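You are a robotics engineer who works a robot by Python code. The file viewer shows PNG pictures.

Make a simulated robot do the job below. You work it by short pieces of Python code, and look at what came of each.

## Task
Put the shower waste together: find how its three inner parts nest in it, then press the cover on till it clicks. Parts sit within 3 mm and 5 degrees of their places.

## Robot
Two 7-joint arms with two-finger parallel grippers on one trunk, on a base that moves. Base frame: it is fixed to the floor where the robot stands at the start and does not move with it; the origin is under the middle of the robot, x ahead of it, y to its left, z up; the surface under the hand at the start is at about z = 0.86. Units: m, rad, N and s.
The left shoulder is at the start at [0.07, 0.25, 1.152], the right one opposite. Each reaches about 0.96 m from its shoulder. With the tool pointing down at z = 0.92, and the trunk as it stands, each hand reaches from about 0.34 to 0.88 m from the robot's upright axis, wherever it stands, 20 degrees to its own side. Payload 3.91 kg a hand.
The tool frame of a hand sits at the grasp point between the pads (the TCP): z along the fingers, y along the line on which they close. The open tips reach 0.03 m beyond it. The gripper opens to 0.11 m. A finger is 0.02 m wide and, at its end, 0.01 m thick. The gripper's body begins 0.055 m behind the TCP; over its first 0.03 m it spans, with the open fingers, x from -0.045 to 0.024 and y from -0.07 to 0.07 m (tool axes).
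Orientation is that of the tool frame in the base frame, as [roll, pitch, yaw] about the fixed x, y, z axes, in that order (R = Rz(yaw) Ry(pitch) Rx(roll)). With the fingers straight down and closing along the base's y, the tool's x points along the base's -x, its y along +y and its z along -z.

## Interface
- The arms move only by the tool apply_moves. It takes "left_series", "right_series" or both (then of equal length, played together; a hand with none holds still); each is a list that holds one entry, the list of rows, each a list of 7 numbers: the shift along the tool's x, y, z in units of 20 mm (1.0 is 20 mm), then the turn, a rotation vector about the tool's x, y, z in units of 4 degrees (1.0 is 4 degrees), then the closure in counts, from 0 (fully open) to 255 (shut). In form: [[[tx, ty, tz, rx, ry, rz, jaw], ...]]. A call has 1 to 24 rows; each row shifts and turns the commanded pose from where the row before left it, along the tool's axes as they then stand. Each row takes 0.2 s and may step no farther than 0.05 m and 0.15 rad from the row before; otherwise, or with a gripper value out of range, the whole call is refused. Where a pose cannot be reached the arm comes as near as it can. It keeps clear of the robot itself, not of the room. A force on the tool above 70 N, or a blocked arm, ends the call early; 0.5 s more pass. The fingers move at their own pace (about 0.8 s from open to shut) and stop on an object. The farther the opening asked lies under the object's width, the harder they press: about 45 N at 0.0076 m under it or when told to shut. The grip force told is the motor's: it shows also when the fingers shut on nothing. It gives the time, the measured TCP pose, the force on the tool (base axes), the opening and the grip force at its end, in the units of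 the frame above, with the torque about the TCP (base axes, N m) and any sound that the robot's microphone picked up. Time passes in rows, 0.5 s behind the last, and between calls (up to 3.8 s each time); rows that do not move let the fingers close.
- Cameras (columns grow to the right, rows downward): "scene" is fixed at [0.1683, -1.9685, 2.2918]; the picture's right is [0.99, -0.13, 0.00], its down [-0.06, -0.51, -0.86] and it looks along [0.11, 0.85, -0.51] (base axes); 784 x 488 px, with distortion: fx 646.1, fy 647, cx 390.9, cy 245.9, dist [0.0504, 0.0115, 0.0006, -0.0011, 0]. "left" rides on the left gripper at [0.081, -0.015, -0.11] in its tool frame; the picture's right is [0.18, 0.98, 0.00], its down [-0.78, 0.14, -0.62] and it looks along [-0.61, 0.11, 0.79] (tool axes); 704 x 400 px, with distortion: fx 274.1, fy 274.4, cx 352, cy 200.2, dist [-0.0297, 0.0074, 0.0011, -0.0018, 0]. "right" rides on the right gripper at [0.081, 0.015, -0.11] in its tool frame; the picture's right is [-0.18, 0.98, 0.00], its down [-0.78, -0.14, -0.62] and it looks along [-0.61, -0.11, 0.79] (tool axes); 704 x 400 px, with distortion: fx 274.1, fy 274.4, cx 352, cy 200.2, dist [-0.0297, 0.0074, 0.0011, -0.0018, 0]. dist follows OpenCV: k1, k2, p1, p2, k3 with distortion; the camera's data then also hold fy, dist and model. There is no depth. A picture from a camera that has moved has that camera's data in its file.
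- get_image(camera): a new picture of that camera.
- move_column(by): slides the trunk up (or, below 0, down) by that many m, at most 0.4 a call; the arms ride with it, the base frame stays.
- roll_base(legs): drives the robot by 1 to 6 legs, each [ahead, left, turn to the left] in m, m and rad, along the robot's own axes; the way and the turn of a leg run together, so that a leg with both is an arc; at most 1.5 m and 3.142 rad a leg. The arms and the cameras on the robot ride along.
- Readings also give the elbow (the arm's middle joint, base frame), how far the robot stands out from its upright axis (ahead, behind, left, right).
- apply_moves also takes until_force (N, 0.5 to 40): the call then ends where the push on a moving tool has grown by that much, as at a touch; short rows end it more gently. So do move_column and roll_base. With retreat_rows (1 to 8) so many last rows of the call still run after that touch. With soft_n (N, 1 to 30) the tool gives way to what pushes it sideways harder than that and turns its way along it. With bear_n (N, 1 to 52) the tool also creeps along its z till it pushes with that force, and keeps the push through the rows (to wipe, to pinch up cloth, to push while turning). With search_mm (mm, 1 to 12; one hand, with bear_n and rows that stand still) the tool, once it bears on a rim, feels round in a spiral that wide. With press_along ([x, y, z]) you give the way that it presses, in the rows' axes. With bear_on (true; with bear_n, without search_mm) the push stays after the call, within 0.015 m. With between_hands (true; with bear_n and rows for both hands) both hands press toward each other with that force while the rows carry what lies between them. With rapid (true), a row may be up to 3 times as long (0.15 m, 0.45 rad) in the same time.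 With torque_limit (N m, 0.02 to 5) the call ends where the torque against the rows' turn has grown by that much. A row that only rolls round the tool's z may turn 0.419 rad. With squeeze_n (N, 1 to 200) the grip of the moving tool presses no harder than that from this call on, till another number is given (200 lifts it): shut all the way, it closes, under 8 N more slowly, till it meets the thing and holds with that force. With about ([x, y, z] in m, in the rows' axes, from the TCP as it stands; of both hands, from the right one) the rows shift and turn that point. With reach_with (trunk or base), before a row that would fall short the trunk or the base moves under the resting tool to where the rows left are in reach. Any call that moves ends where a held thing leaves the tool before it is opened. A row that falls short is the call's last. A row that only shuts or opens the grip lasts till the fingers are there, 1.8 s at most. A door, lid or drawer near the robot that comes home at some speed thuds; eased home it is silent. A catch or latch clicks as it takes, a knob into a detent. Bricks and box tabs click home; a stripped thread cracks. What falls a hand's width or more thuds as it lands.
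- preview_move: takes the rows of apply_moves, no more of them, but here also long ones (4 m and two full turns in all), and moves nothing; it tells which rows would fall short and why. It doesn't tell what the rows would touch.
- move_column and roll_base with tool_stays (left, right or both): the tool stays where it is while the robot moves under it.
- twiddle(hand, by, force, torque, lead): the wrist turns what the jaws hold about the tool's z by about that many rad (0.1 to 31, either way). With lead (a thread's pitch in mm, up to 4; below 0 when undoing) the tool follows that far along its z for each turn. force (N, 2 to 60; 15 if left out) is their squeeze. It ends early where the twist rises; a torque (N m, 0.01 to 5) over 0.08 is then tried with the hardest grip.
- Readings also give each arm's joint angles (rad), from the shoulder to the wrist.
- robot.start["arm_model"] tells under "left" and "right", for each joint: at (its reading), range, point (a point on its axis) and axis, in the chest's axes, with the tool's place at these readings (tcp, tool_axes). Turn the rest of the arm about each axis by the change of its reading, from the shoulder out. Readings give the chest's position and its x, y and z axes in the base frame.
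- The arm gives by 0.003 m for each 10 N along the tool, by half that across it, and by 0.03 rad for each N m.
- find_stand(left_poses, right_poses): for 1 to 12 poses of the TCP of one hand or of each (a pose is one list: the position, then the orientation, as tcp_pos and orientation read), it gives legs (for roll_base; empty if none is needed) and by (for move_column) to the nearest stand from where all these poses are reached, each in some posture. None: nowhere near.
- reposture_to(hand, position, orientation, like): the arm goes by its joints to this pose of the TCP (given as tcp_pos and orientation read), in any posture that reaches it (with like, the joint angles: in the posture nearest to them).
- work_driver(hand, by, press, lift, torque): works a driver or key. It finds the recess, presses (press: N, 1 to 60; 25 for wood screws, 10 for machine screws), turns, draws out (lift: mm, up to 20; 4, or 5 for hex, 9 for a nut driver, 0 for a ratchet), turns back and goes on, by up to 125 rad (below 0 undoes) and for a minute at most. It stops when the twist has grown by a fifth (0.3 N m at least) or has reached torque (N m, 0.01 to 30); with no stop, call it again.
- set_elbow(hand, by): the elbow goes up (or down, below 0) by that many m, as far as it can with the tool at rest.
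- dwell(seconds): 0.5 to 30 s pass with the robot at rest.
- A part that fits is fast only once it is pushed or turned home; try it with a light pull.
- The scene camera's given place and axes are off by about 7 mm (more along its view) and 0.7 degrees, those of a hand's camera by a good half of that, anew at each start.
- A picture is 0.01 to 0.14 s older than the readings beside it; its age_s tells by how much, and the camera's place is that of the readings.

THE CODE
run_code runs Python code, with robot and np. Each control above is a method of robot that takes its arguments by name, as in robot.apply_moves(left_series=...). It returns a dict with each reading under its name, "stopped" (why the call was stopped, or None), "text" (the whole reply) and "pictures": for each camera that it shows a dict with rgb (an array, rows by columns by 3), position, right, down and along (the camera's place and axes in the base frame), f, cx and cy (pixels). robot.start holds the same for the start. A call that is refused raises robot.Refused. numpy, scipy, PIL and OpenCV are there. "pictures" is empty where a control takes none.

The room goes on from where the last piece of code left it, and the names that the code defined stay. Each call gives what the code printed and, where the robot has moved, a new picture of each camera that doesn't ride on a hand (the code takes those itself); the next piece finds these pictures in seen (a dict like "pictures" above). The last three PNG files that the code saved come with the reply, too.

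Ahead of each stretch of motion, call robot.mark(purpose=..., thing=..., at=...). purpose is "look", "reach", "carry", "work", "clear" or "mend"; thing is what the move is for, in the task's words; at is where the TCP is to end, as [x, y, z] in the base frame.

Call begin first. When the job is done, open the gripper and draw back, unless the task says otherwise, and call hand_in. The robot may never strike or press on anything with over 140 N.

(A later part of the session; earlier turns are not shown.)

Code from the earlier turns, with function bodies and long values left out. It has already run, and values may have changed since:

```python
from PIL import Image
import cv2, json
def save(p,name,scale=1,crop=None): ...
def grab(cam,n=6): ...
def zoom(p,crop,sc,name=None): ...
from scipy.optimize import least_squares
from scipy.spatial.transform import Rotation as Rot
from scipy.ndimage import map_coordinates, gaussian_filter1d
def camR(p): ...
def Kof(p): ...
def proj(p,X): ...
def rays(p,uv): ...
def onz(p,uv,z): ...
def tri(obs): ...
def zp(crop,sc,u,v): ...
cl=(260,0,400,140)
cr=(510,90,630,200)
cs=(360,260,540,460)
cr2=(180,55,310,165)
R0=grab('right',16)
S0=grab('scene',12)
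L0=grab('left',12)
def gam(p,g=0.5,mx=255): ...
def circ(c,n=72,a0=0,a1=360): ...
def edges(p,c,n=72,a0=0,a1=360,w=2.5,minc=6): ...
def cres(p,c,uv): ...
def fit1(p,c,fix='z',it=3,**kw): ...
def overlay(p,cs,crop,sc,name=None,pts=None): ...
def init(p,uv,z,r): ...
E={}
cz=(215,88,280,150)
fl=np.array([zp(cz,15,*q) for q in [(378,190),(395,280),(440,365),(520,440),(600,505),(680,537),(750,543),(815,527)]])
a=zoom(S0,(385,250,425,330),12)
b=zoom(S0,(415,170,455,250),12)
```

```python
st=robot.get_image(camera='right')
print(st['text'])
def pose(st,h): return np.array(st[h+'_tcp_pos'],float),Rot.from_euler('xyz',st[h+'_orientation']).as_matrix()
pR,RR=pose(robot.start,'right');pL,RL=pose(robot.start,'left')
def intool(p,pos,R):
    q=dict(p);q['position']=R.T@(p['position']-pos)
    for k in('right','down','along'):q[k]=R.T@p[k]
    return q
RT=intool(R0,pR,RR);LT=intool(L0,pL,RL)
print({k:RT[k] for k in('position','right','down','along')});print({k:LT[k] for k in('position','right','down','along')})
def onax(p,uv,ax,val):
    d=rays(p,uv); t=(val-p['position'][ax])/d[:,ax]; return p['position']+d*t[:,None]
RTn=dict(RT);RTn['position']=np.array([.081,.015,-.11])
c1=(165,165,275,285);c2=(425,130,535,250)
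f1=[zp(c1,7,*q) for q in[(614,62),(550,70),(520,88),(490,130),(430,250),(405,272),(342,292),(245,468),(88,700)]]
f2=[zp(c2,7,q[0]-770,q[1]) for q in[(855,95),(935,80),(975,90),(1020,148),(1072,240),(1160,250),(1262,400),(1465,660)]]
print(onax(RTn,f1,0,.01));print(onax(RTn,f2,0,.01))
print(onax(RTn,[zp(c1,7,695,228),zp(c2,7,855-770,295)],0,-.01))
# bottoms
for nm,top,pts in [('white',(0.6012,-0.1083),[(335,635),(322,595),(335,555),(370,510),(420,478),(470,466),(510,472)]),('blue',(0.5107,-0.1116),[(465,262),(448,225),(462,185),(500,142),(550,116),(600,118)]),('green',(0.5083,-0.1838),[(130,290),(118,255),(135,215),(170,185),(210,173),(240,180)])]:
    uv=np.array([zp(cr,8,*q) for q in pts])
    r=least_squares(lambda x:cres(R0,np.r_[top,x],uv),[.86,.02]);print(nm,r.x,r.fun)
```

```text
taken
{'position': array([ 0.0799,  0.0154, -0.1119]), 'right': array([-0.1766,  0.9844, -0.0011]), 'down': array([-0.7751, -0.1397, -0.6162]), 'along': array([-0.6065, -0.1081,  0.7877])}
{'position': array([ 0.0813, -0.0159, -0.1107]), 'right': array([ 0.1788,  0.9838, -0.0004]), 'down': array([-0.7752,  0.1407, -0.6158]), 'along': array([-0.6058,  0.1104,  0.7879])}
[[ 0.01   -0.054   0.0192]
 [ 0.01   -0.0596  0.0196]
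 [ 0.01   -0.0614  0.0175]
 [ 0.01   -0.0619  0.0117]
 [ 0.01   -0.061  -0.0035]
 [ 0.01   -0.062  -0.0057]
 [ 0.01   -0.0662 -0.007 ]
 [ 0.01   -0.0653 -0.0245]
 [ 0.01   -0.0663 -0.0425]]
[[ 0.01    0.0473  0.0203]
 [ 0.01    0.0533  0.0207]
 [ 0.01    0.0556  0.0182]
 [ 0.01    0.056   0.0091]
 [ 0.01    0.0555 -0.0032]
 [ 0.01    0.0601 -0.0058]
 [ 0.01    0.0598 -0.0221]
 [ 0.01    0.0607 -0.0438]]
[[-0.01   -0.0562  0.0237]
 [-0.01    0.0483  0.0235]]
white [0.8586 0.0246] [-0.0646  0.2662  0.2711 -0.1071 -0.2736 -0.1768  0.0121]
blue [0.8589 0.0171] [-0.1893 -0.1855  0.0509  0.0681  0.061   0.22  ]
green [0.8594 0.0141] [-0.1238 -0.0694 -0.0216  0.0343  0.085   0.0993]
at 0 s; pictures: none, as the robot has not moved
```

```python
ST=robot.start
RD=np.diag([-1.,1,-1])
def Ryaw(deg): return Rot.from_euler('z',deg,degrees=True).as_matrix()@RD
from scipy.interpolate import BSpline
def jawc(w): return int(round(np.clip(255*(1-w/0.11),0,255)))
def curve(pts,m=400):
    pts=np.array(pts,float);k=min(2,len(pts)-1);n=len(pts)
    t=np.r_[np.zeros(k),np.linspace(0,1,n-k+1),np.ones(k)]
    return BSpline(t,pts,k)(np.linspace(0,1,m))
def prof(n):
    t=(np.arange(n)+.5)/n; v=np.minimum(1,np.minimum(t,1-t)/0.3); v=np.sin(v*np.pi/2); return np.cumsum(v)/v.sum()
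def rows(h,way,R1=None,jaw=0,n=None,step=0.04,st=None,p0=None,R0_=None,lin=False):
    st=st or ST; p,R=pose(st,h)
    if p0 is not None:p=np.array(p0,float)
    if R0_ is not None:R=R0_
    C=curve([p]+list(way)); s=np.r_[0,np.cumsum(np.linalg.norm(np.diff(C,axis=0),axis=1))]
    if R1 is None:R1=R
    rv=Rot.from_matrix(R.T@R1).as_rotvec()
    if n is None:n=int(np.clip(np.ceil(max(s[-1]/step,np.linalg.norm(rv)/.13)/0.78),2,24))
    u=np.arange(1,n+1)/n if lin else prof(n);out=[];pp,Rp=p,R
    for i,x in enumerate(u):
        q=np.array([np.interp(x*s[-1],s,C[:,k]) for k in range(3)]);Rq=R@Rot.from_rotvec(rv*x).as_matrix()
        j=jaw(i,n) if callable(jaw) else jaw
        out.append([*map(float,Rp.T@(q-pp)/.02),*map(float,np.degrees(Rot.from_matrix(Rp.T@Rq).as_rotvec())/4),int(j)]);pp,Rp=q,Rq
    return out
def go(**kw):
    global ST
    for k in('left_series','right_series'):
        if k in kw: kw[k]=[kw[k]]
    ST=robot.apply_moves(**kw)
    print('stopped:',ST['stopped'])
    print('\n'.join(l for l in ST['text'].split('\n') if not l.startswith(('left_','stands','chest axes','trunk'))))
    return ST
rr=rows('right',[(0.56,-0.17,1.09),(0.599,-0.107,0.995)],RD,255,n=16)
ll=rows('left',[(0.49,0.17,1.22)],RD,0,n=11)+[[0,0,0,0,0,0,0]]*5
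print(robot.preview_move(left_series=[ll],right_series=[rr])['text'])
r2=rows('right',[(0.599,-0.107,0.92)],RD,255,n=3)+rows('right',[(0.40,-0.624,1.03)],RD,255,n=6,p0=(0.599,-0.107,0.92),R0_=RD)+rows('right',[(0.40,-0.624,.92)],RD,255,n=3,p0=(0.40,-0.624,1.03),R0_=RD)
l2=rows('left',[(0.49,0.17,1.22)],RD,0,n=2)+[[0,0,0,0,0,0,0]]*10
print(robot.preview_move(left_series=[l2],right_series=[r2])['text'])
```

```text
right hand would fall short: row 14, 15, 16 (row 14: joint 1, 2 at its end (1 is at the shoulder); short by 0.029 m and 0.0 rad; another posture of the arm reaches the last pose; with reach_with the robot looks for a place from which the rows are in reach)
right hand would fall short: row 3, 4, 12 (row 3: joint 1, 2 at its end (1 is at the shoulder); short by 0.07 m and 0.0 rad; another posture of the arm reaches the last pose; with reach_with the robot looks for a place from which the rows are in reach)
at 0 s; pictures: scene
```

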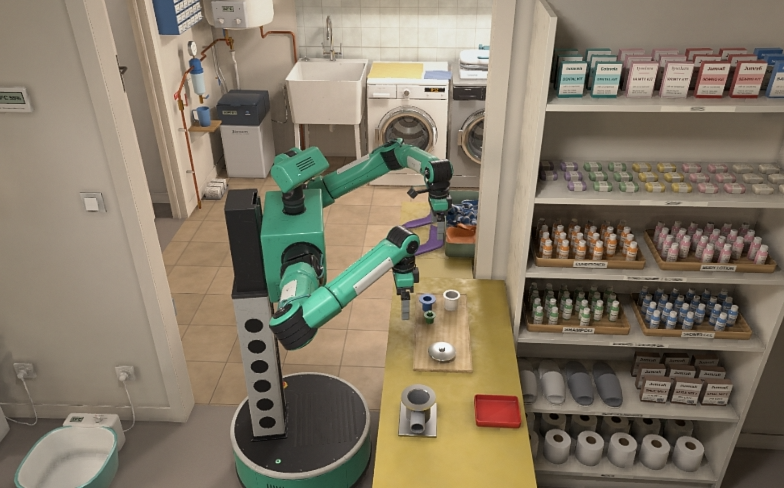

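```python
AM=robot.start['arm_model'];CP=np.array(robot.start['chest position']);CA=np.array(robot.start['chest axes']).T
def fk(h,q,allp=False):
    m=AM[h];R=np.eye(3);t=np.zeros(3);P=[]
    for i in range(7):
        a=np.array(m['axis'][i]);a=a/np.linalg.norm(a);p=np.array(m['point'][i]);P.append(CP+CA@(R@p+t))
        Ri=Rot.from_rotvec(a*(q[i]-m['at'][i])).as_matrix(); t=t+R@(p-Ri@p);R=R@Ri
    pos=CP+CA@(R@np.array(m['tcp'])+t);Rt=CA@R@np.array(m['tool_axes']).T
    return (pos,Rt,np.array(P)) if allp else (pos,Rt)
q0=np.array(robot.start['right_joint angles']);print(fk('right',q0,True))
rg=np.array(AM['right']['range'])
def ik(h,pos,R,qs,w=0.003):
    def f(q):
        p,Rq=fk(h,q);return np.r_[p-pos,.3*Rot.from_matrix(R.T@Rq).as_rotvec(),w*(q-qs)]
    r=least_squares(f,np.clip(qs,rg[:,0]+.06,rg[:,1]-.06),bounds=(rg[:,0]+.05,rg[:,1]-.05));return r.x,np.linalg.norm(r.fun[:6])
rs=np.random.RandomState(0)
for pos in [(0.599,-0.107,.995),(0.599,-0.107,.92),(0.40,-0.624,.92)]:
    print(pos);sol=[]
    for i in range(40):
        q,e=ik('right',pos,RD,rs.uniform(rg[:,0],rg[:,1]),0.001)
        if e<.001: sol.append(np.r_[q,fk('right',q,True)[2][3]])
    sol=np.array(sol);print(sol[np.argsort(sol[:,-1])][::2].round(2))
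```

```text
(array([ 0.3599, -0.4675,  1.1943]), array([[-1.    , -0.0003,  0.0015],
       [-0.0002,  1.    , -0.0005],
       [-0.0015, -0.0005, -1.    ]]), array([[ 0.0691, -0.1732,  1.1525],
       [ 0.0691, -0.2488,  1.1525],
       [ 0.0602, -0.3653,  1.1798],
       [ 0.0566, -0.6361,  1.2536],
       [ 0.1583, -0.5935,  1.3014],
       [ 0.3596, -0.4675,  1.3843],
       [ 0.3597, -0.4675,  1.3293]]))
(0.599, -0.107, 0.995)
[[ 1.26  0.44 -1.06  1.66  1.31 -1.96  1.09  0.42 -0.4   1.05]
 [ 1.26  0.44 -1.06  1.66  1.31 -1.96  1.09  0.42 -0.4   1.05]
 [ 1.26  0.44 -1.06  1.66  1.31 -1.96  1.09  0.42 -0.4   1.05]
 [ 1.37  0.49 -1.21  1.66  1.41 -1.85  1.12  0.43 -0.42  1.09]
 [ 1.39  0.49 -1.24  1.66  1.43 -1.83  1.12  0.43 -0.42  1.09]
 [ 1.64  0.53 -1.59  1.66  1.63 -1.59  1.13  0.42 -0.43  1.18]
 [ 1.75  0.52 -1.73  1.66 -1.42  1.49 -2.02  0.42 -0.43  1.21]
 [ 1.97  0.46 -2.04  1.66 -1.23  1.28 -2.07  0.41 -0.41  1.29]
 [ 2.27  0.21 -2.52  1.66 -0.77  0.93 -2.32  0.38 -0.32  1.39]]
(0.599, -0.107, 0.92)
[[ 1.06  0.4  -0.96  1.66  1.1  -1.96  1.01  0.4  -0.39  0.98]
 [ 1.06  0.4  -0.96  1.66  1.1  -1.96  1.01  0.4  -0.39  0.98]
 [ 1.06  0.4  -0.96  1.66  1.1  -1.96  1.01  0.4  -0.39  0.98]
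 [ 1.06  0.41 -0.96  1.66 -2.04  1.96 -2.13  0.4  -0.39  0.98]
 [ 1.12  0.44 -1.05  1.66  1.17 -1.9   1.04  0.41 -0.4   1.  ]
 [ 1.36  0.52 -1.39  1.66  1.39 -1.66  1.12  0.42 -0.43  1.08]
 [ 1.55  0.53 -1.65  1.66  1.55 -1.48  1.13  0.43 -0.43  1.14]
 [ 1.75  0.49 -1.93  1.66  1.71 -1.28  1.12  0.43 -0.42  1.21]]
(0.4, -0.624, 0.92)
[[ 1.1   0.03  1.28  1.83 -1.16 -1.96 -1.71  0.43 -0.28  0.98]
 [-0.18  1.1   0.52  1.83  1.16 -1.96  0.01  0.05 -0.61  0.98]
 [-0.18  1.1   0.52  1.83  1.16 -1.96  0.01  0.05 -0.61  0.98]
 [ 1.1   0.03  1.28  1.83  1.98  1.96  1.44  0.43 -0.28  0.98]
 [-0.83  1.37  0.85  1.83  1.44 -1.61  0.11  0.03 -0.64  1.1 ]
 [ 1.39  1.71 -1.53  1.83  1.56 -1.44  0.12  0.03 -0.65  1.16]
 [ 1.02  1.72 -1.2   1.83  1.6  -1.38  0.12  0.04 -0.65  1.18]
 [ 0.59  1.77 -0.86  1.83  1.67 -1.28  0.11  0.04 -0.64  1.21]
 [ 1.93  0.08  1.99  1.83  1.3   1.07  1.38  0.44 -0.3   1.28]
 [-0.3   2.27 -0.54  1.83 -0.84  0.7   2.95  0.16 -0.56  1.38]
 [-0.41  2.39 -0.58  1.83 -0.57  0.6   2.75  0.2  -0.53  1.41]
 [-0.49  2.48 -0.62  1.83  2.81 -0.55 -0.58  0.23 -0.5   1.42]
 [ 2.64  0.65  2.52  1.83 -0.29  0.54  2.53  0.23 -0.5   1.42]]
at 0 s; pictures: none, as the robot has not moved
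```

```python
CP0=CP.copy()
def ike(pos,R,qs,ez):
    def f(q):
        p,Rq,P=fk('right',q,True);return np.r_[p-pos,.3*Rot.from_matrix(R.T@Rq).as_rotvec(),.1*(P[3,2]-ez),0.0005*(q-qs)]
    r=least_squares(f,np.clip(qs,rg[:,0]+.06,rg[:,1]-.06),bounds=(rg[:,0]+.05,rg[:,1]-.05));return r.x,np.linalg.norm(r.fun[:6])
for up in (0.18,0.24):
  CP=CP0+[0,0,up]
  for yaw in (0,-30):
    q=np.array([1.1,.5,-1.2,1.7,-1.5,1.6,-2.0]);print(up,yaw)
    for pos in [(0.599,-0.107,.995),(0.599,-0.107,.92),(0.51,-0.11,.92),(0.515,-0.37,.92),(0.40,-0.624,1.05),(0.40,-0.624,.92)]:
        q,e=ike(np.array(pos),Ryaw(yaw),q,pos[2]+.14);print(pos,q.round(2),round(e,4),fk('right',q,True)[2][3].round(2))
CP=CP0
print(robot.find_stand(right_poses=[[*p,np.pi,0,np.pi-.5] for p in [(0.599,-0.107,.92),(0.40,-0.624,1.05),(0.40,-0.624,.92)]]))
```

```text
0.18 0
(0.599, -0.107, 0.995) [ 0.98  0.44 -1.12  1.59 -2.1   1.73 -2.16] 0.0 [ 0.38 -0.4   1.14]
(0.599, -0.107, 0.92) [ 0.75  0.34 -0.91  1.5  -2.37  1.74 -2.32] 0.0 [ 0.34 -0.37  1.06]
(0.51, -0.11, 0.92) [ 0.69  0.48 -1.04  1.79 -2.31  1.74 -2.11] 0.0 [ 0.31 -0.42  1.06]
(0.515, -0.37, 0.92) [ 0.32  0.77 -0.42  1.79 -2.31  1.74 -2.68] 0.0 [ 0.18 -0.52  1.06]
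(0.4, -0.624, 1.05) [-1.1   1.43  0.92  1.84 -1.71  1.41 -2.95] 0.0148 [ 0.04 -0.65  1.3 ]
(0.4, -0.624, 0.92) [-1.1   1.61  0.48  1.69 -1.66  0.95 -2.95] 0.007 [ 0.1  -0.65  1.33]
0.18 -30
(0.599, -0.107, 0.995) [ 0.98  0.44 -1.12  1.59 -2.1   1.73 -1.63] 0.0 [ 0.38 -0.4   1.14]
(0.599, -0.107, 0.92) [ 0.75  0.34 -0.91  1.5  -2.37  1.74 -1.8 ] 0.0 [ 0.34 -0.37  1.06]
(0.51, -0.11, 0.92) [ 0.69  0.48 -1.04  1.79 -2.31  1.74 -1.59] 0.0 [ 0.31 -0.42  1.06]
(0.515, -0.37, 0.92) [ 0.32  0.77 -0.42  1.79 -2.31  1.74 -2.15] 0.0 [ 0.18 -0.52  1.06]
(0.4, -0.624, 1.05) [-0.37  1.17  0.47  1.81 -1.92  1.72 -2.57] 0.0 [ 0.03 -0.62  1.19]
(0.4, -0.624, 0.92) [-0.17  0.8   0.37  1.67 -2.32  1.74 -2.81] 0.0 [ 0.04 -0.54  1.06]
0.24 0
(0.599, -0.107, 0.995) [ 0.8   0.36 -0.96  1.52 -2.31  1.74 -2.28] 0.0 [ 0.35 -0.38  1.14]
(0.599, -0.107, 0.92) [ 0.54  0.16 -0.62  1.39 -2.71  1.75 -2.56] 0.0 [ 0.29 -0.3   1.06]
(0.51, -0.11, 0.92) [ 0.47  0.35 -0.83  1.69 -2.56  1.75 -2.31] 0.0 [ 0.25 -0.37  1.06]
(0.515, -0.37, 0.92) [ 0.2   0.55 -0.23  1.69 -2.56  1.75 -2.88] 0.0 [ 0.16 -0.45  1.06]
(0.4, -0.624, 1.05) [-0.81  1.43  0.5   1.79 -1.76  1.29 -2.95] 0.0138 [ 0.05 -0.65  1.35]
(0.4, -0.624, 0.92) [-0.02  1.37 -0.54  1.6  -1.85  1.03 -2.95] 0.0133 [ 0.08 -0.64  1.3 ]
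0.24 -30
(0.599, -0.107, 0.995) [ 0.8   0.36 -0.96  1.52 -2.31  1.74 -1.76] 0.0 [ 0.35 -0.38  1.14]
(0.599, -0.107, 0.92) [ 0.54  0.16 -0.62  1.39 -2.71  1.75 -2.04] 0.0 [ 0.29 -0.3   1.06]
(0.51, -0.11, 0.92) [ 0.47  0.35 -0.83  1.69 -2.56  1.75 -1.79] 0.0 [ 0.25 -0.37  1.06]
(0.515, -0.37, 0.92) [ 0.2   0.55 -0.23  1.69 -2.56  1.75 -2.36] 0.0 [ 0.16 -0.45  1.06]
(0.4, -0.624, 1.05) [-0.26  1.01  0.38  1.76 -2.09  1.73 -2.66] 0.0 [ 0.03 -0.59  1.19]
(0.4, -0.624, 0.92) [-0.1   0.63  0.41  1.57 -2.52  1.71 -2.95] 0.0002 [ 0.06 -0.49  1.07]
{'stopped': None, 'text': 'legs: []\nby: 0.0', 'legs': [], 'by': 0.0, 'pictures': {}}
at 0 s; pictures: scene
```

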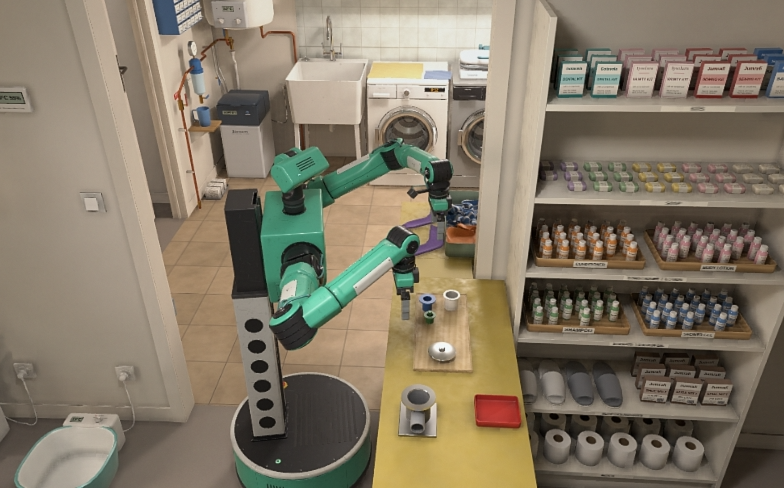

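```python
VIEWS={'R0':(R0,robot.start)}
robot.mark(purpose='reach',thing='white cup (first inner part)',at=[0.599,-0.107,0.925])
ST=robot.move_column(by=0.18,tool_stays='right');print(ST['text'])
RW=Ryaw(-45)
rr=rows('right',[(0.56,-0.17,1.09),(0.599,-0.107,0.995)],RW,255,n=15)
print(robot.preview_move(right_series=[rr])['text'])
```

```text
clock: 1.4
left_tcp_pos: [0.5298, -0.0983, 1.2617]
left_orientation: [3.14, -0.002, 3.141]
left_wrist_force: [-0.3, 0.6, -0.5]
left_moment: [0.01, -0.02, 0.01]
left_gripper_width: 0.1101
left_finger_force: 0.1
left_joint angles: [2.021, 0.054, -1.473, 1.34, -1.154, 1.778, -1.789]
left_elbow: [0.4287, 0.25, 1.3698]
right_tcp_pos: [0.3637, -0.471, 1.1923]
right_orientation: [3.14, -0.001, -3.142]
right_wrist_force: [-0.1, 0.6, -0.3]
right_moment: [0.01, -0.01, 0.01]
right_gripper_width: 0.1099
right_finger_force: 0.0
right_joint angles: [0.412, 1.665, 0.115, 2.124, -1.201, 1.962, -2.529]
right_elbow: [0.0731, -0.6492, 1.2376]
right hand out of reach, approached as far as the arm can: row 1
trunk travel left (down, up): [-0.628, 0.312]
robot x, y, heading: [0.0011, -0.0003, 0.004]
stands out: [0.576, 0.29, 0.318, 0.726]
chest position: [0.0036, -0.0019, 1.192]
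chest axes: [[1.0, 0.0, -0.0031], [0.0, 1.0, 0.0021], [0.0031, -0.0021, 1.0]]
right hand would fall short: row 10, 11, 12, 13, 14, 15 (row 10: the arm would meet the other arm; short by 0.014 m and 0.017 rad; another posture of the arm reaches the last pose; with reach_with the robot looks for a place from which the rows are in reach)
at 1 s; pictures: scene
```

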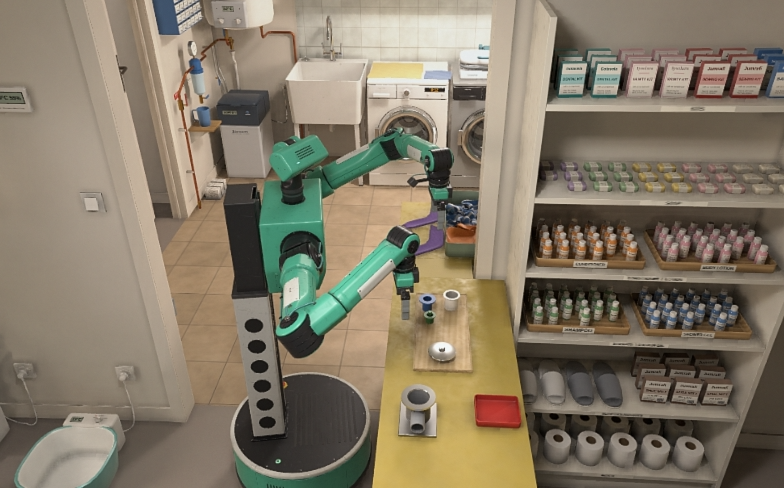

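```python
ST=robot.move_column(by=0.14);print(ST['text'])
R1=grab('right',8);L1=grab('left',8);VIEWS['R1']=(R1,ST);VIEWS['L1']=(L1,ST);VIEWS['L0']=(L0,robot.start)
print(intool(R1,*pose(ST,'right'))['position'],intool(L1,*pose(ST,'left'))['position'])
rr=rows('right',[(0.54,-0.24,1.06),(0.599,-0.107,0.995)],RW,255,n=17)
print(robot.preview_move(right_series=[rr])['text'])
save(R1,'r.png',2)
```

```text
clock: 3.6
left_tcp_pos: [0.5294, -0.0998, 1.401]
left_orientation: [3.14, -0.002, 3.141]
left_wrist_force: [0.0, 0.0, -0.1]
left_moment: [-0.02, 0.0, 0.01]
left_gripper_width: 0.1101
left_finger_force: 0.2
left_joint angles: [2.018, 0.054, -1.468, 1.342, -1.159, 1.782, -1.785]
left_elbow: [0.4289, 0.2544, 1.508]
right_tcp_pos: [0.3655, -0.4707, 1.3316]
right_orientation: [3.14, -0.003, -3.142]
right_wrist_force: [-0.2, -0.2, 0.6]
right_moment: [-0.03, 0.02, -0.02]
right_gripper_width: 0.1099
right_finger_force: 0.0
right_joint angles: [0.428, 1.663, 0.094, 2.126, -1.203, 1.96, -2.531]
right_elbow: [0.0729, -0.6474, 1.3767]
trunk travel left (down, up): [-0.768, 0.172]
robot x, y, heading: [0.0011, -0.0003, 0.004]
stands out: [0.577, 0.29, 0.317, 0.727]
chest position: [0.0052, -0.0033, 1.3329]
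chest axes: [[1.0, 0.0, -0.0034], [0.0, 1.0, 0.0023], [0.0034, -0.0023, 1.0]]
[ 0.0819  0.0136 -0.1107] [ 0.081  -0.0152 -0.1105]
right hand would fall short: row 13, 14, 15, 16, 17 (row 13: joint 1, 2 at its end (1 is at the shoulder); short by 0.028 m and 0.035 rad; another posture of the arm reaches the last pose; with reach_with the robot looks for a place from which the rows are in reach)
at 4 s; pictures: scene, r.png
```

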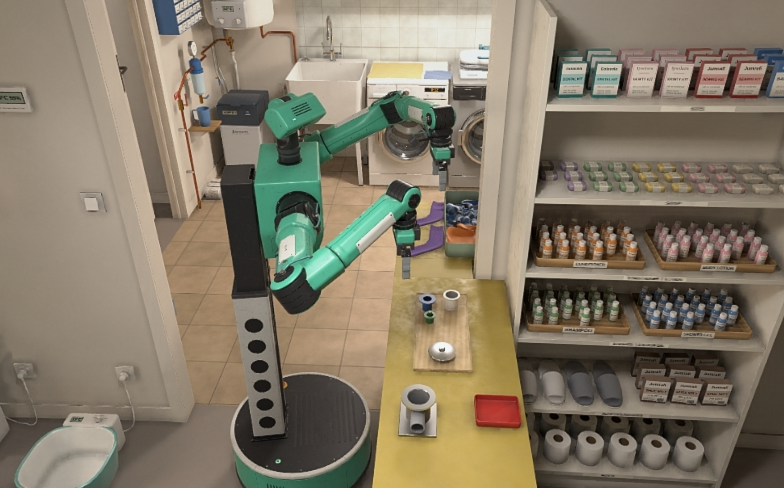

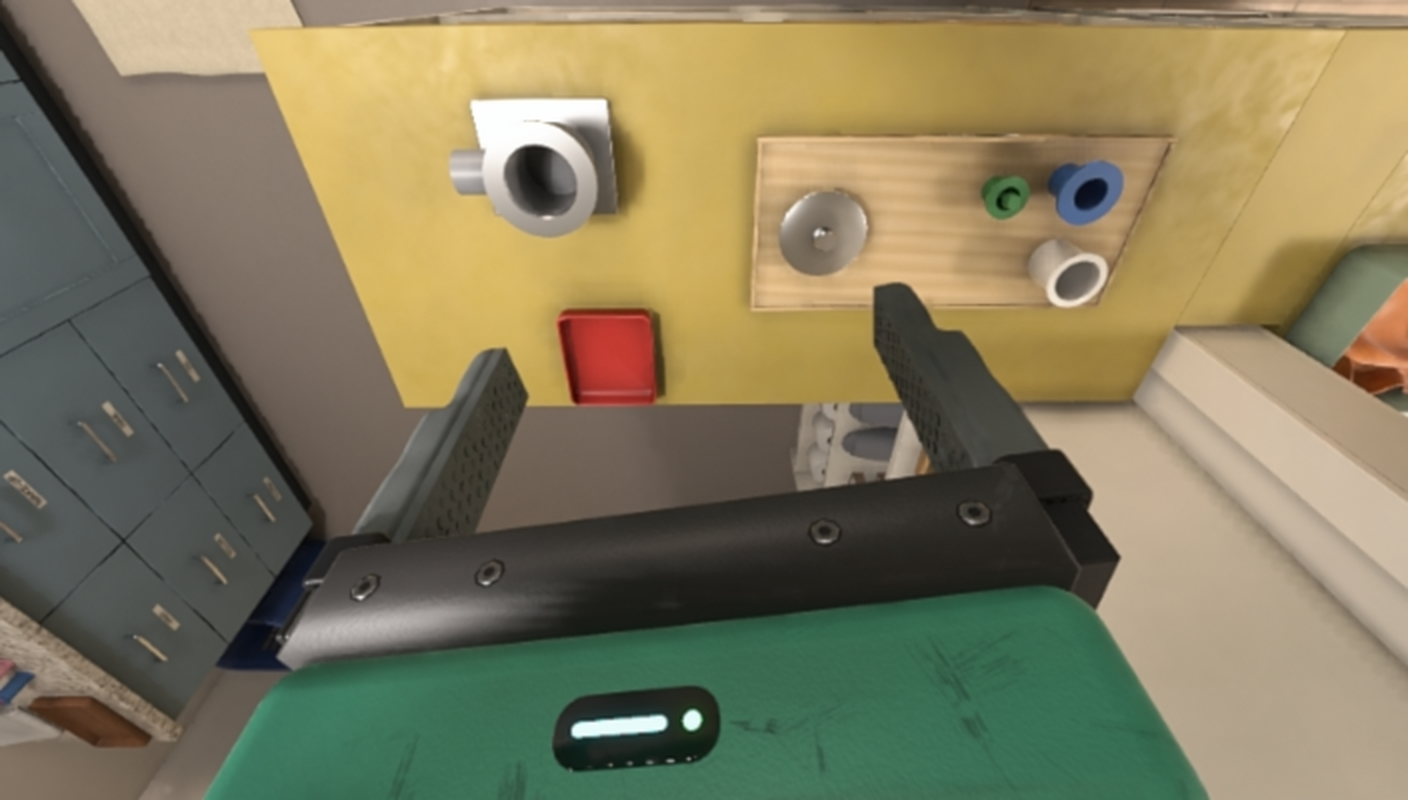

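```python
for way in ([(0.42,-0.42,1.03),(0.599,-0.107,0.995)],[(0.47,-0.36,1.04),(0.599,-0.107,0.995)],[(0.58,-0.33,1.25),(0.599,-0.107,0.995)],[(0.599,-0.107,0.995)],[(0.60,-0.45,1.15),(0.599,-0.107,0.995)],[(0.48,-0.28,1.28),(0.599,-0.107,0.995)]):
  for RR_ in (RW,):
    rr=rows('right',way,RR_,255,n=20)
    print(way,robot.preview_move(right_series=[rr])['text'])
```

```text
[(0.42, -0.42, 1.03), (0.599, -0.107, 0.995)] every row is in reach
[(0.47, -0.36, 1.04), (0.599, -0.107, 0.995)] right hand would fall short: row 15, 16, 17, 18, 19, 20 (row 15: joint 1, 2 at its end (1 is at the shoulder); short by 0.023 m and 0.035 rad; another posture of the arm reaches the last pose; with reach_with the robot looks for a place from which the rows are in reach)
[(0.58, -0.33, 1.25), (0.599, -0.107, 0.995)] right hand would fall short: row 15, 16, 17, 18, 19, 20 (row 15: joint 1, 2 at its end (1 is at the shoulder); short by 0.026 m and 0.035 rad; another posture of the arm reaches the last pose; with reach_with the robot looks for a place from which the rows are in reach)
[(0.599, -0.107, 0.995)] right hand would fall short: row 15, 16, 17, 18, 19, 20 (row 15: joint 1, 2 at its end (1 is at the shoulder); short by 0.019 m and 0.017 rad; another posture of the arm reaches the last pose; with reach_with the robot looks for a place from which the rows are in reach)
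[(0.6, -0.45, 1.15), (0.599, -0.107, 0.995)] right hand would fall short: row 15, 16, 17, 18, 19, 20 (row 15: joint 1, 2 at its end (1 is at the shoulder); short by 0.025 m and 0.035 rad; another posture of the arm reaches the last pose; with reach_with the robot looks for a place from which the rows are in reach)
[(0.48, -0.28, 1.28), (0.599, -0.107, 0.995)] right hand would fall short: row 15, 16, 17, 18, 19, 20 (row 15: joint 1, 2 at its end (1 is at the shoulder); short by 0.024 m and 0.035 rad; another posture of the arm reaches the last pose; with reach_with the robot looks for a place from which the rows are in reach)
at 4 s; pictures: scene
```

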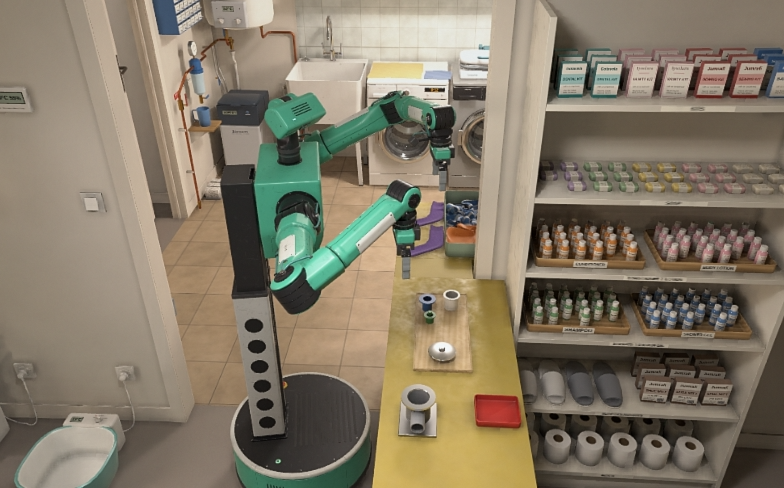

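```python
CP=np.array(ST['chest position']);CA=np.array(ST['chest axes']).T
tgt=np.array([0.592,-0.118,1.05])
q,e=ike(tgt,RW,np.array([1.0,.44,-1.12,1.6,-2.0,1.7,-1.4]),1.18);print(q,e)
qa=np.array(ST['right_joint angles'])
print(np.array([np.r_[fk('right',qa+(q-qa)*u)[0],fk('right',qa+(q-qa)*u)[1][:,2]] for u in np.linspace(0,1,6)]))
robot.mark(purpose='reach',thing='white cup (first inner part)',at=[0.599,-0.107,0.925])
ST=robot.reposture_to(hand='right',position=tgt.tolist(),orientation=Rot.from_matrix(RW).as_euler('xyz').tolist(),like=q.tolist());print(ST['text'])
def view(name,n=8,cam='right'):
    p=grab(cam,n);VIEWS[name]=(p,ST);globals()[name]=p
    print(name,'cam in tool',intool(p,*pose(ST,cam))['position']);save(p,cam[0]+'.png',2);return p
view('R2');
```

```text
[ 1.1099  0.5026 -1.1815  1.6773 -1.9598  1.7543 -1.2972] 1.8717035703294183e-07
[[ 0.3625 -0.4691  1.3335  0.0002 -0.0008 -1.    ]
 [ 0.4192 -0.4647  1.2569 -0.0102  0.1449 -0.9894]
 [ 0.4794 -0.4176  1.1815 -0.0453  0.2223 -0.9739]
 [ 0.5332 -0.3337  1.1195 -0.0824  0.2205 -0.9719]
 [ 0.5715 -0.2279  1.076  -0.0818  0.1396 -0.9869]
 [ 0.592  -0.118   1.05   -0.     -0.     -1.    ]]
clock: 7.7
left_tcp_pos: [0.5303, -0.0987, 1.4017]
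left_orientation: [3.14, -0.002, 3.141]
left_wrist_force: [-0.1, -0.2, -0.6]
left_moment: [0.02, 0.02, -0.01]
left_gripper_width: 0.1101
left_finger_force: 0.1
left_joint angles: [2.021, 0.051, -1.466, 1.34, -1.155, 1.784, -1.782]
left_elbow: [0.4297, 0.2499, 1.5094]
right_tcp_pos: [0.593, -0.1179, 1.049]
right_orientation: [-3.139, -0.005, 2.355]
right_wrist_force: [0.2, 0.9, 0.4]
right_moment: [0.02, -0.04, 0.02]
right_gripper_width: 0.1099
right_finger_force: 0.0
right_joint angles: [1.127, 0.511, -1.199, 1.689, -1.941, 1.747, -1.281]
right_elbow: [0.3946, -0.4292, 1.1841]
trunk travel left (down, up): [-0.768, 0.172]
robot x, y, heading: [0.0011, -0.0003, 0.004]
stands out: [0.65, 0.29, 0.318, 0.511]
chest position: [0.0063, -0.0008, 1.3321]
chest axes: [[1.0, 0.0, -0.0043], [0.0, 1.0, 0.0008], [0.0043, -0.0008, 1.0]]
R2 cam in tool [ 0.0808  0.0138 -0.1113]
at 8 s; pictures: scene, r.png
```

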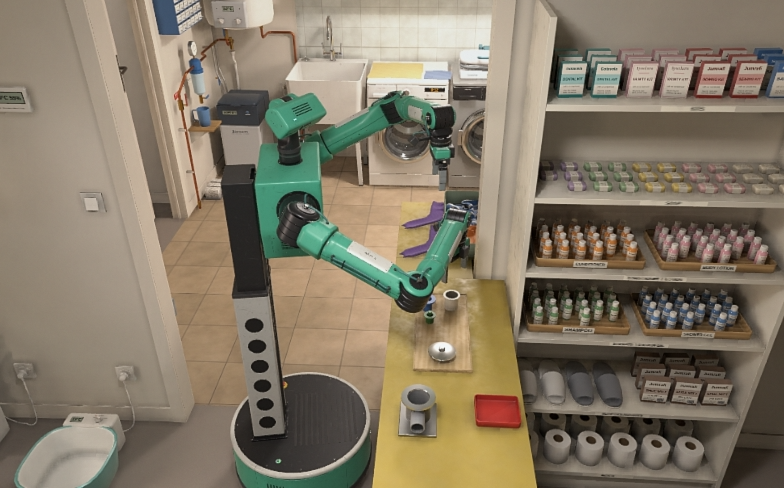

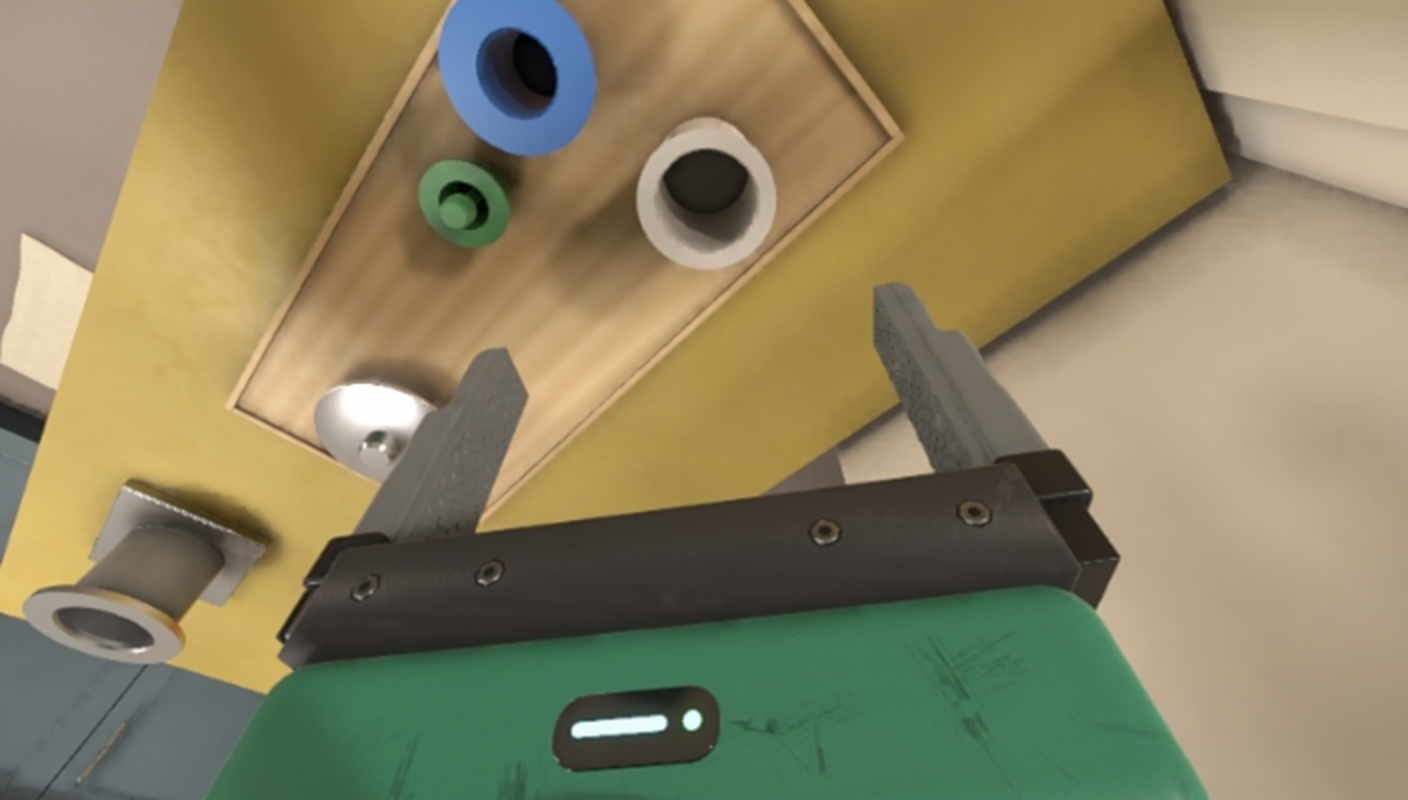

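```python
def orth(M):
    u,_,vt=np.linalg.svd(M);return u@vt
MOUNT={}
for h,names,pp in(('right',['R0','R1','R2'],[.081,.015,-.1105]),('left',['L0','L1'],[.081,-.015,-.1105])):
    MOUNT[h]=(np.array(pp),orth(np.mean([camR(intool(VIEWS[n][0],*pose(VIEWS[n][1],h))) for n in names],0)))
print(MOUNT)
CAL={'right':np.array([.004,.004,0,0,0,0.]),'left':np.zeros(6)}
def hand(n):return 'right' if n[0]=='R' else 'left'
def setcam(p,pos,M):
    q=dict(p);q['position']=pos;q['right'],q['down'],q['along']=M;return q
def toolpose(n):
    p=VIEWS[n][0];mp,mM=MOUNT[hand(n)];R=camR(p).T@mM;return p['position']-R@mp,R
def tcam(p,h,cal=None):
    cal=CAL[h] if cal is None else cal;mp,mM=MOUNT[h]
    return setcam(p,mp+cal[:3],mM@Rot.from_rotvec(cal[3:]).as_matrix().T)
DV={}
def cam(n,cal=None,dv=None):
    t,R=toolpose(n);dv=DV.get(n,np.zeros(6)) if dv is None else dv
    t=t+dv[:3];R=Rot.from_rotvec(dv[3:]).as_matrix()@R
    q=tcam(VIEWS[n][0],hand(n),cal);return setcam(q,t+R@q['position'],np.array([q['right'],q['down'],q['along']])@R.T)
CAL['right']=np.zeros(6)
C={'whiteo':[.600,-.108,.914,.031],'whitei':[.600,-.108,.914,.0225],'blueo':[.509,-.111,.907,.0307],'bluei':[.509,-.111,.907,.0154],'greeno':[.506,-.183,.89,.0214],'bodyo':[.403,-.628,.932,.052]}
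C={k:np.array(v) for k,v in C.items()}
OBS={}
seeds={'R2':{'white':(353,96.5),'blue':(258,36),'green':(232,101.5),'body':(52,313)},'R1':{'white':(538,139.5),'blue':(545,96.5),'green':(504,98.5),'body':(270,89.5)}}
for n in('R0','R1','R2','L0'):
    p=cam(n)
    for k,c in C.items():
        if n[0]=='L' and k[:4]=='body':continue
        c0=c.copy()
        if n in seeds:c0[:3]=onz(p,seeds[n][k[:-1]],c[2])[0]
        cc,uv,e=fit1(p,c0,w=3);cc,uv,e=fit1(p,cc,w=1.5,it=1);OBS[(k,n)]=uv;print(n,k,cc,len(uv),round(e,2))
FING={'right':(np.array([zp(c1,7,614,62),zp(c1,7,695,228),zp(c2,7,855-770,94),zp(c2,7,855-770,295)]),R0),
      'left':(np.array([zp((150,125),7,716,95),zp((150,125),7,726,298),zp((425,160),7,905-770,66),zp((425,160),7,826-770,243)]),L0)}
def bundle(verbose=True):
    objs=sorted({k[:-1] for k,_ in OBS});ks=sorted({k for k,_ in OBS});vs=sorted({n for _,n in OBS})
    x0=np.r_[CAL['right'],CAL['left'],.01,.03,np.concatenate([C[[k for k in ks if k[:-1]==o][0]][:3] for o in objs]),[C[k][3] for k in ks],np.concatenate([DV.get(n,np.zeros(6)) for n in vs])]
    def un(x):
        cal={'right':x[:6],'left':x[6:12]};i=14;P={o:x[i+3*j:i+3*j+3] for j,o in enumerate(objs)};i+=3*len(objs)
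        cc={k:np.r_[P[k[:-1]],x[i+j]] for j,k in enumerate(ks)};i+=len(ks)
        return cal,cc,{n:x[i+6*j:i+6*j+6] for j,n in enumerate(vs)}
    def f(x):
        cal,cc,dv=un(x);cs={n:cam(n,cal[hand(n)],dv[n]) for n in vs};out=[]
        for (k,n),uv in OBS.items():
            r=cres(cs[n],cc[k],uv);r=np.sign(r)*np.sqrt(2*.09*(np.sqrt(1+r*r/.09)-1));out.append(r/1.0)
        for h in cal:
            out+=[cal[h][:3]/.003,cal[h][3:]/.005];a,z=x[12:14]
            X=np.array([[a,-.055,z],[-a,-.055,z],[a,.055,z],[-a,.055,z]])
            out.append(((proj(tcam(FING[h][1],h,cal[h]),X)-FING[h][0])/.4).ravel())
        out.append([(x[12]-.01)/.0005,(x[13]-.03)/.001])
        for n in vs:out+=[dv[n][:3]/.0006,dv[n][3:]/.001]
        return np.concatenate(out)
    r=least_squares(f,x0,x_scale=1e-3);cal,cc,dv=un(r.x);CAL.update(cal);C.update(cc);DV.update(dv)
    if verbose:
        print('cost',r.cost,CAL,r.x[12:14]);[print(k,v) for k,v in cc.items()];[print(k,v) for k,v in dv.items()]
        a,z=r.x[12:14];X=np.array([[a,-.055,z],[-a,-.055,z],[a,.055,z],[-a,.055,z]])
        for h in cal:print((proj(tcam(FING[h][1],h),X)-FING[h][0]).ravel())
bundle()
overlay(cam('R2'),C.values(),(190,0,400,150),7,'r.png');overlay(cam('R2'),C.values(),(0,180,240,340),6,'r2.png');
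```

```text
{'right': (array([ 0.081 ,  0.015 , -0.1105]), array([[-0.1776,  0.9841, -0.0004],
       [-0.7749, -0.1401, -0.6163],
       [-0.6066, -0.1091,  0.7875]])), 'left': (array([ 0.081 , -0.015 , -0.1105]), array([[ 0.1794,  0.9838, -0.0003],
       [-0.7746,  0.1411, -0.6165],
       [-0.6065,  0.1108,  0.7873]]))}
R0 whiteo [ 0.6011 -0.1084  0.914   0.0309] 72 0.11
R0 whitei [ 0.6012 -0.1082  0.914   0.0226] 72 0.09
R0 blueo [ 0.5106 -0.112   0.907   0.0304] 68 0.13
R0 bluei [ 0.5107 -0.1115  0.907   0.0157] 72 0.1
R0 greeno [ 0.5079 -0.1845  0.89    0.0214] 71 0.19
R0 bodyo [ 0.4032 -0.6279  0.932   0.052 ] 68 0.13
R1 whiteo [ 0.5995 -0.1134  0.914   0.0306] 72 0.09
R1 whitei [ 0.5994 -0.1132  0.914   0.0224] 72 0.07
R1 blueo [ 0.5093 -0.117   0.907   0.0304] 72 0.19
R1 bluei [ 0.5094 -0.1162  0.907   0.0153] 72 0.1
R1 greeno [ 0.5069 -0.1885  0.89    0.0213] 71 0.11
R1 bodyo [ 0.4012 -0.6294  0.932   0.0515] 63 0.1
R2 whiteo [ 0.5919 -0.1168  0.914   0.0312] 69 0.11
R2 whitei [ 0.5916 -0.1162  0.914   0.0225] 69 0.24
R2 blueo [ 0.5005 -0.1187  0.907   0.0314] 55 0.19
R2 bluei [ 0.5004 -0.1194  0.907   0.0162] 72 0.2
R2 greeno [ 0.4983 -0.1915  0.89    0.0216] 72 0.11
R2 bodyo [ 0.3808 -0.6663  0.932   0.0542] 70 0.28
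L0 whiteo [ 0.5988 -0.1074  0.914   0.0315] 72 0.09
L0 whitei [ 0.5985 -0.1073  0.914   0.0224] 72 0.1
L0 blueo [ 0.5072 -0.1097  0.907   0.0309] 72 0.1
L0 bluei [ 0.5075 -0.1094  0.907   0.0152] 72 0.16
L0 greeno [ 0.5045 -0.1818  0.89    0.0214] 72 0.1
cost 67.81167293484928 {'right': array([ 0.005 ,  0.004 , -0.0007, -0.008 ,  0.0024,  0.0002]), 'left': array([ 0.001 ,  0.0019,  0.0023,  0.0018,  0.0057, -0.0006])} [0.0094 0.0298]
bluei [ 0.5023 -0.1091  0.9135  0.0155]
blueo [ 0.5023 -0.1091  0.9135  0.0303]
bodyo [ 0.3927 -0.616   0.9436  0.0501]
greeno [ 0.4999 -0.1801  0.895   0.0211]
whitei [ 0.5911 -0.1066  0.9211  0.0221]
whiteo [ 0.5911 -0.1066  0.9211  0.0305]
L0 [-0.0003 -0.0003  0.0001 -0.0004  0.0002  0.0005]
R0 [-0.0003 -0.0006 -0.0002 -0.0006  0.0004 -0.0006]
R1 [ 0.0003  0.0007  0.0001  0.001  -0.0003  0.0002]
R2 [ 0.0003  0.0001  0.      0.0001 -0.0002  0.    ]
[-0.0234 -0.0896 -0.0855  0.5277  0.1021  0.1401 -0.1092 -0.5905]
[ 0.2453 -0.3883 -0.0026  0.0446 -0.0881  0.2027 -0.1026  0.2229]
at 8 s; pictures: r.png, r2.png
```

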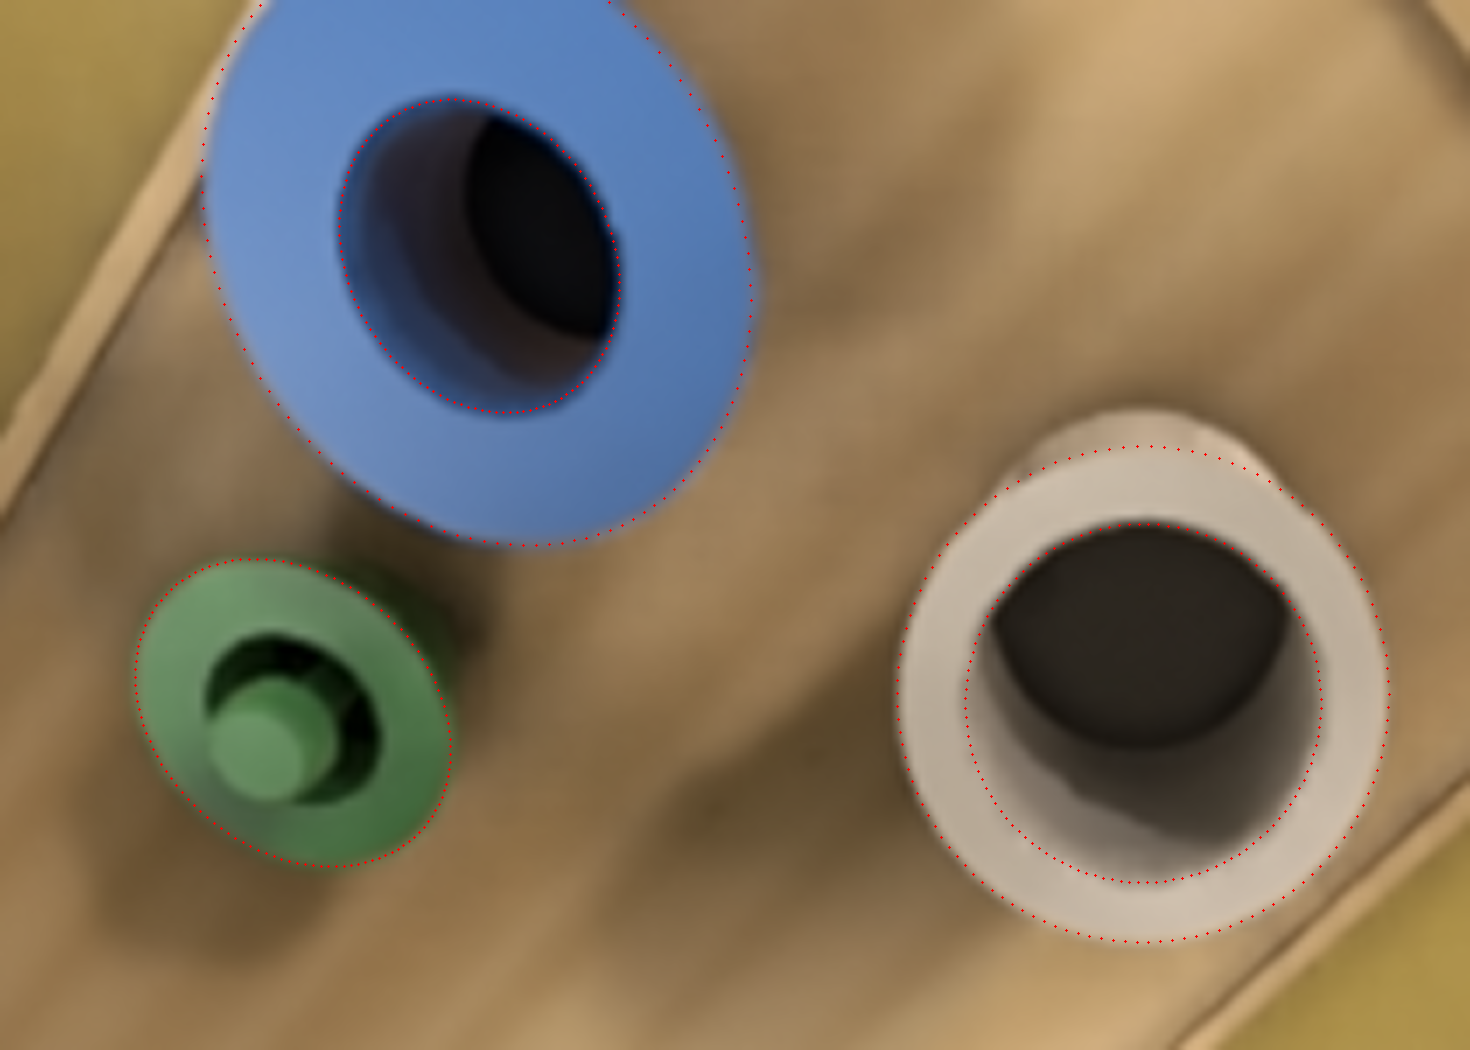

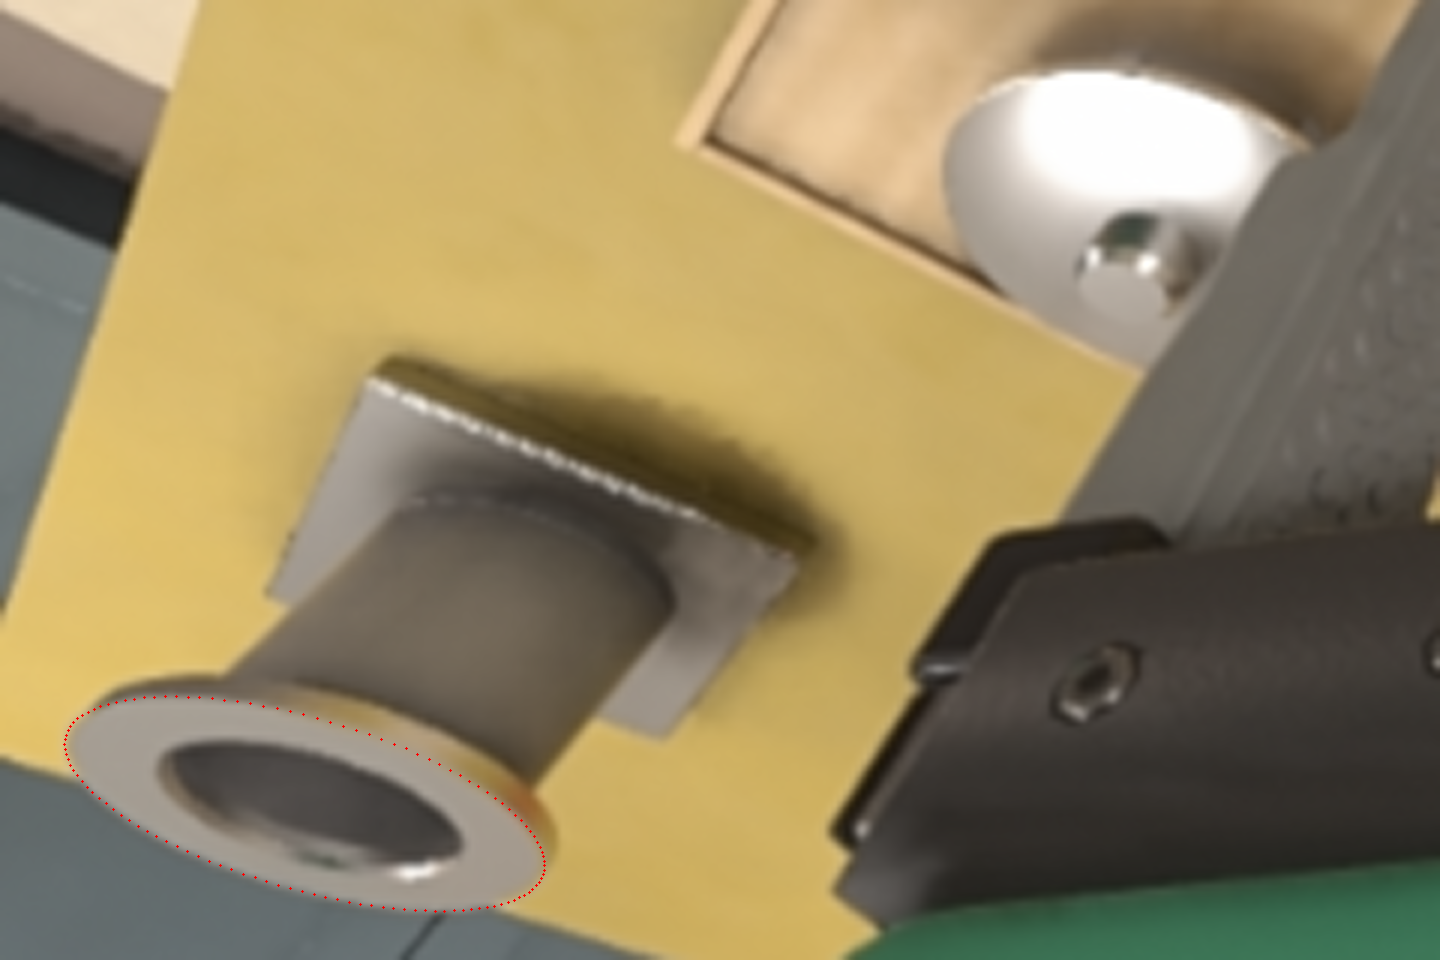

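```python
b=C['bodyo']
for n in('R0','R1','R2'):
    p=cam(n);d=p['position'][:2]-b[:2];an=np.degrees(np.arctan2(d[1],d[0]))
    bo,_,_=fit1(p,b,w=1.2)
    uv=edges(p,np.r_[bo[:3],.032],30,an-70,an+70,w=2.5);X=onz(p,uv,b[2]);print(n,bo,'near inner r',np.percentile(np.linalg.norm(X[:,:2]-bo[:2],axis=1),[10,50,90]))
p=cam('R0');r=least_squares(lambda x:cres(p,np.r_[b[:2],x],fl),[.87,.032]);print('floor',r.x,r.fun);flo=np.r_[b[:2],r.x]
overlay(gam(p,.7),[b,np.r_[b[:3],.0322],flo],(205,75,295,160),11,'r.png')
overlay(gam(cam('R1'),.7),[b,np.r_[b[:3],.0322],flo],(235,55,305,125),13,'r2.png')
for nm,pts in [('white',[(335,635),(322,595),(335,555),(370,510),(420,478),(470,466),(510,472)]),('blue',[(465,262),(448,225),(462,185),(500,142),(550,116),(600,118)]),('green',[(130,290),(118,255),(135,215),(170,185),(210,173),(240,180)])]:
    uv=np.array([zp(cr,8,*q) for q in pts])
    r=least_squares(lambda x:cres(p,np.r_[C[nm+'o'][:2],x],uv),[.86,.02]);print(nm,r.x)
p=cam('R2');c3=(190,0)
uv=np.array([zp(c3,7,*q) for q in[(1000,645),(1040,708),(1090,740),(1140,750),(1200,736),(1250,698),(1283,640)]])
r=least_squares(lambda x:cres(p,np.r_[C['whiteo'][:2],x],uv),[.86,.02]);print('cup floor',r.x,r.fun)
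uv=np.array([zp(c3,7,*q) for q in[(207,740),(222,778),(262,801),(295,790),(303,762),(285,725),(245,708),(218,717)]])
r=least_squares(lambda x:cres(p,np.r_[C['greeno'][:2],x],uv),[.9,.007]);print('green knob',r.x,r.fun)
```

```text
R0 [ 0.3928 -0.6159  0.9436  0.0501] near inner r [0.0314 0.0319 0.0325]
R1 [ 0.3926 -0.6161  0.9436  0.0501] near inner r [0.0312 0.0319 0.0324]
R2 [ 0.3926 -0.6158  0.9436  0.05  ] near inner r [0.0315 0.032  0.0322]
floor [0.871 0.033] [ 0.6468  0.287   0.1735  0.5896 -0.3132 -0.7038 -0.6508 -0.0932]
white [0.8665 0.0242]
blue [0.8663 0.0169]
green [0.8658 0.014 ]
cup floor [0.871  0.0215] [ 0.0477  0.0862  0.0168 -0.115   0.0153  0.0684 -0.1185]
green knob [0.9096 0.0062] [-0.1071  0.0568  0.0127  0.1187  0.1648 -0.1024 -0.0578 -0.0821]
at 8 s; pictures: r.png, r2.png
```

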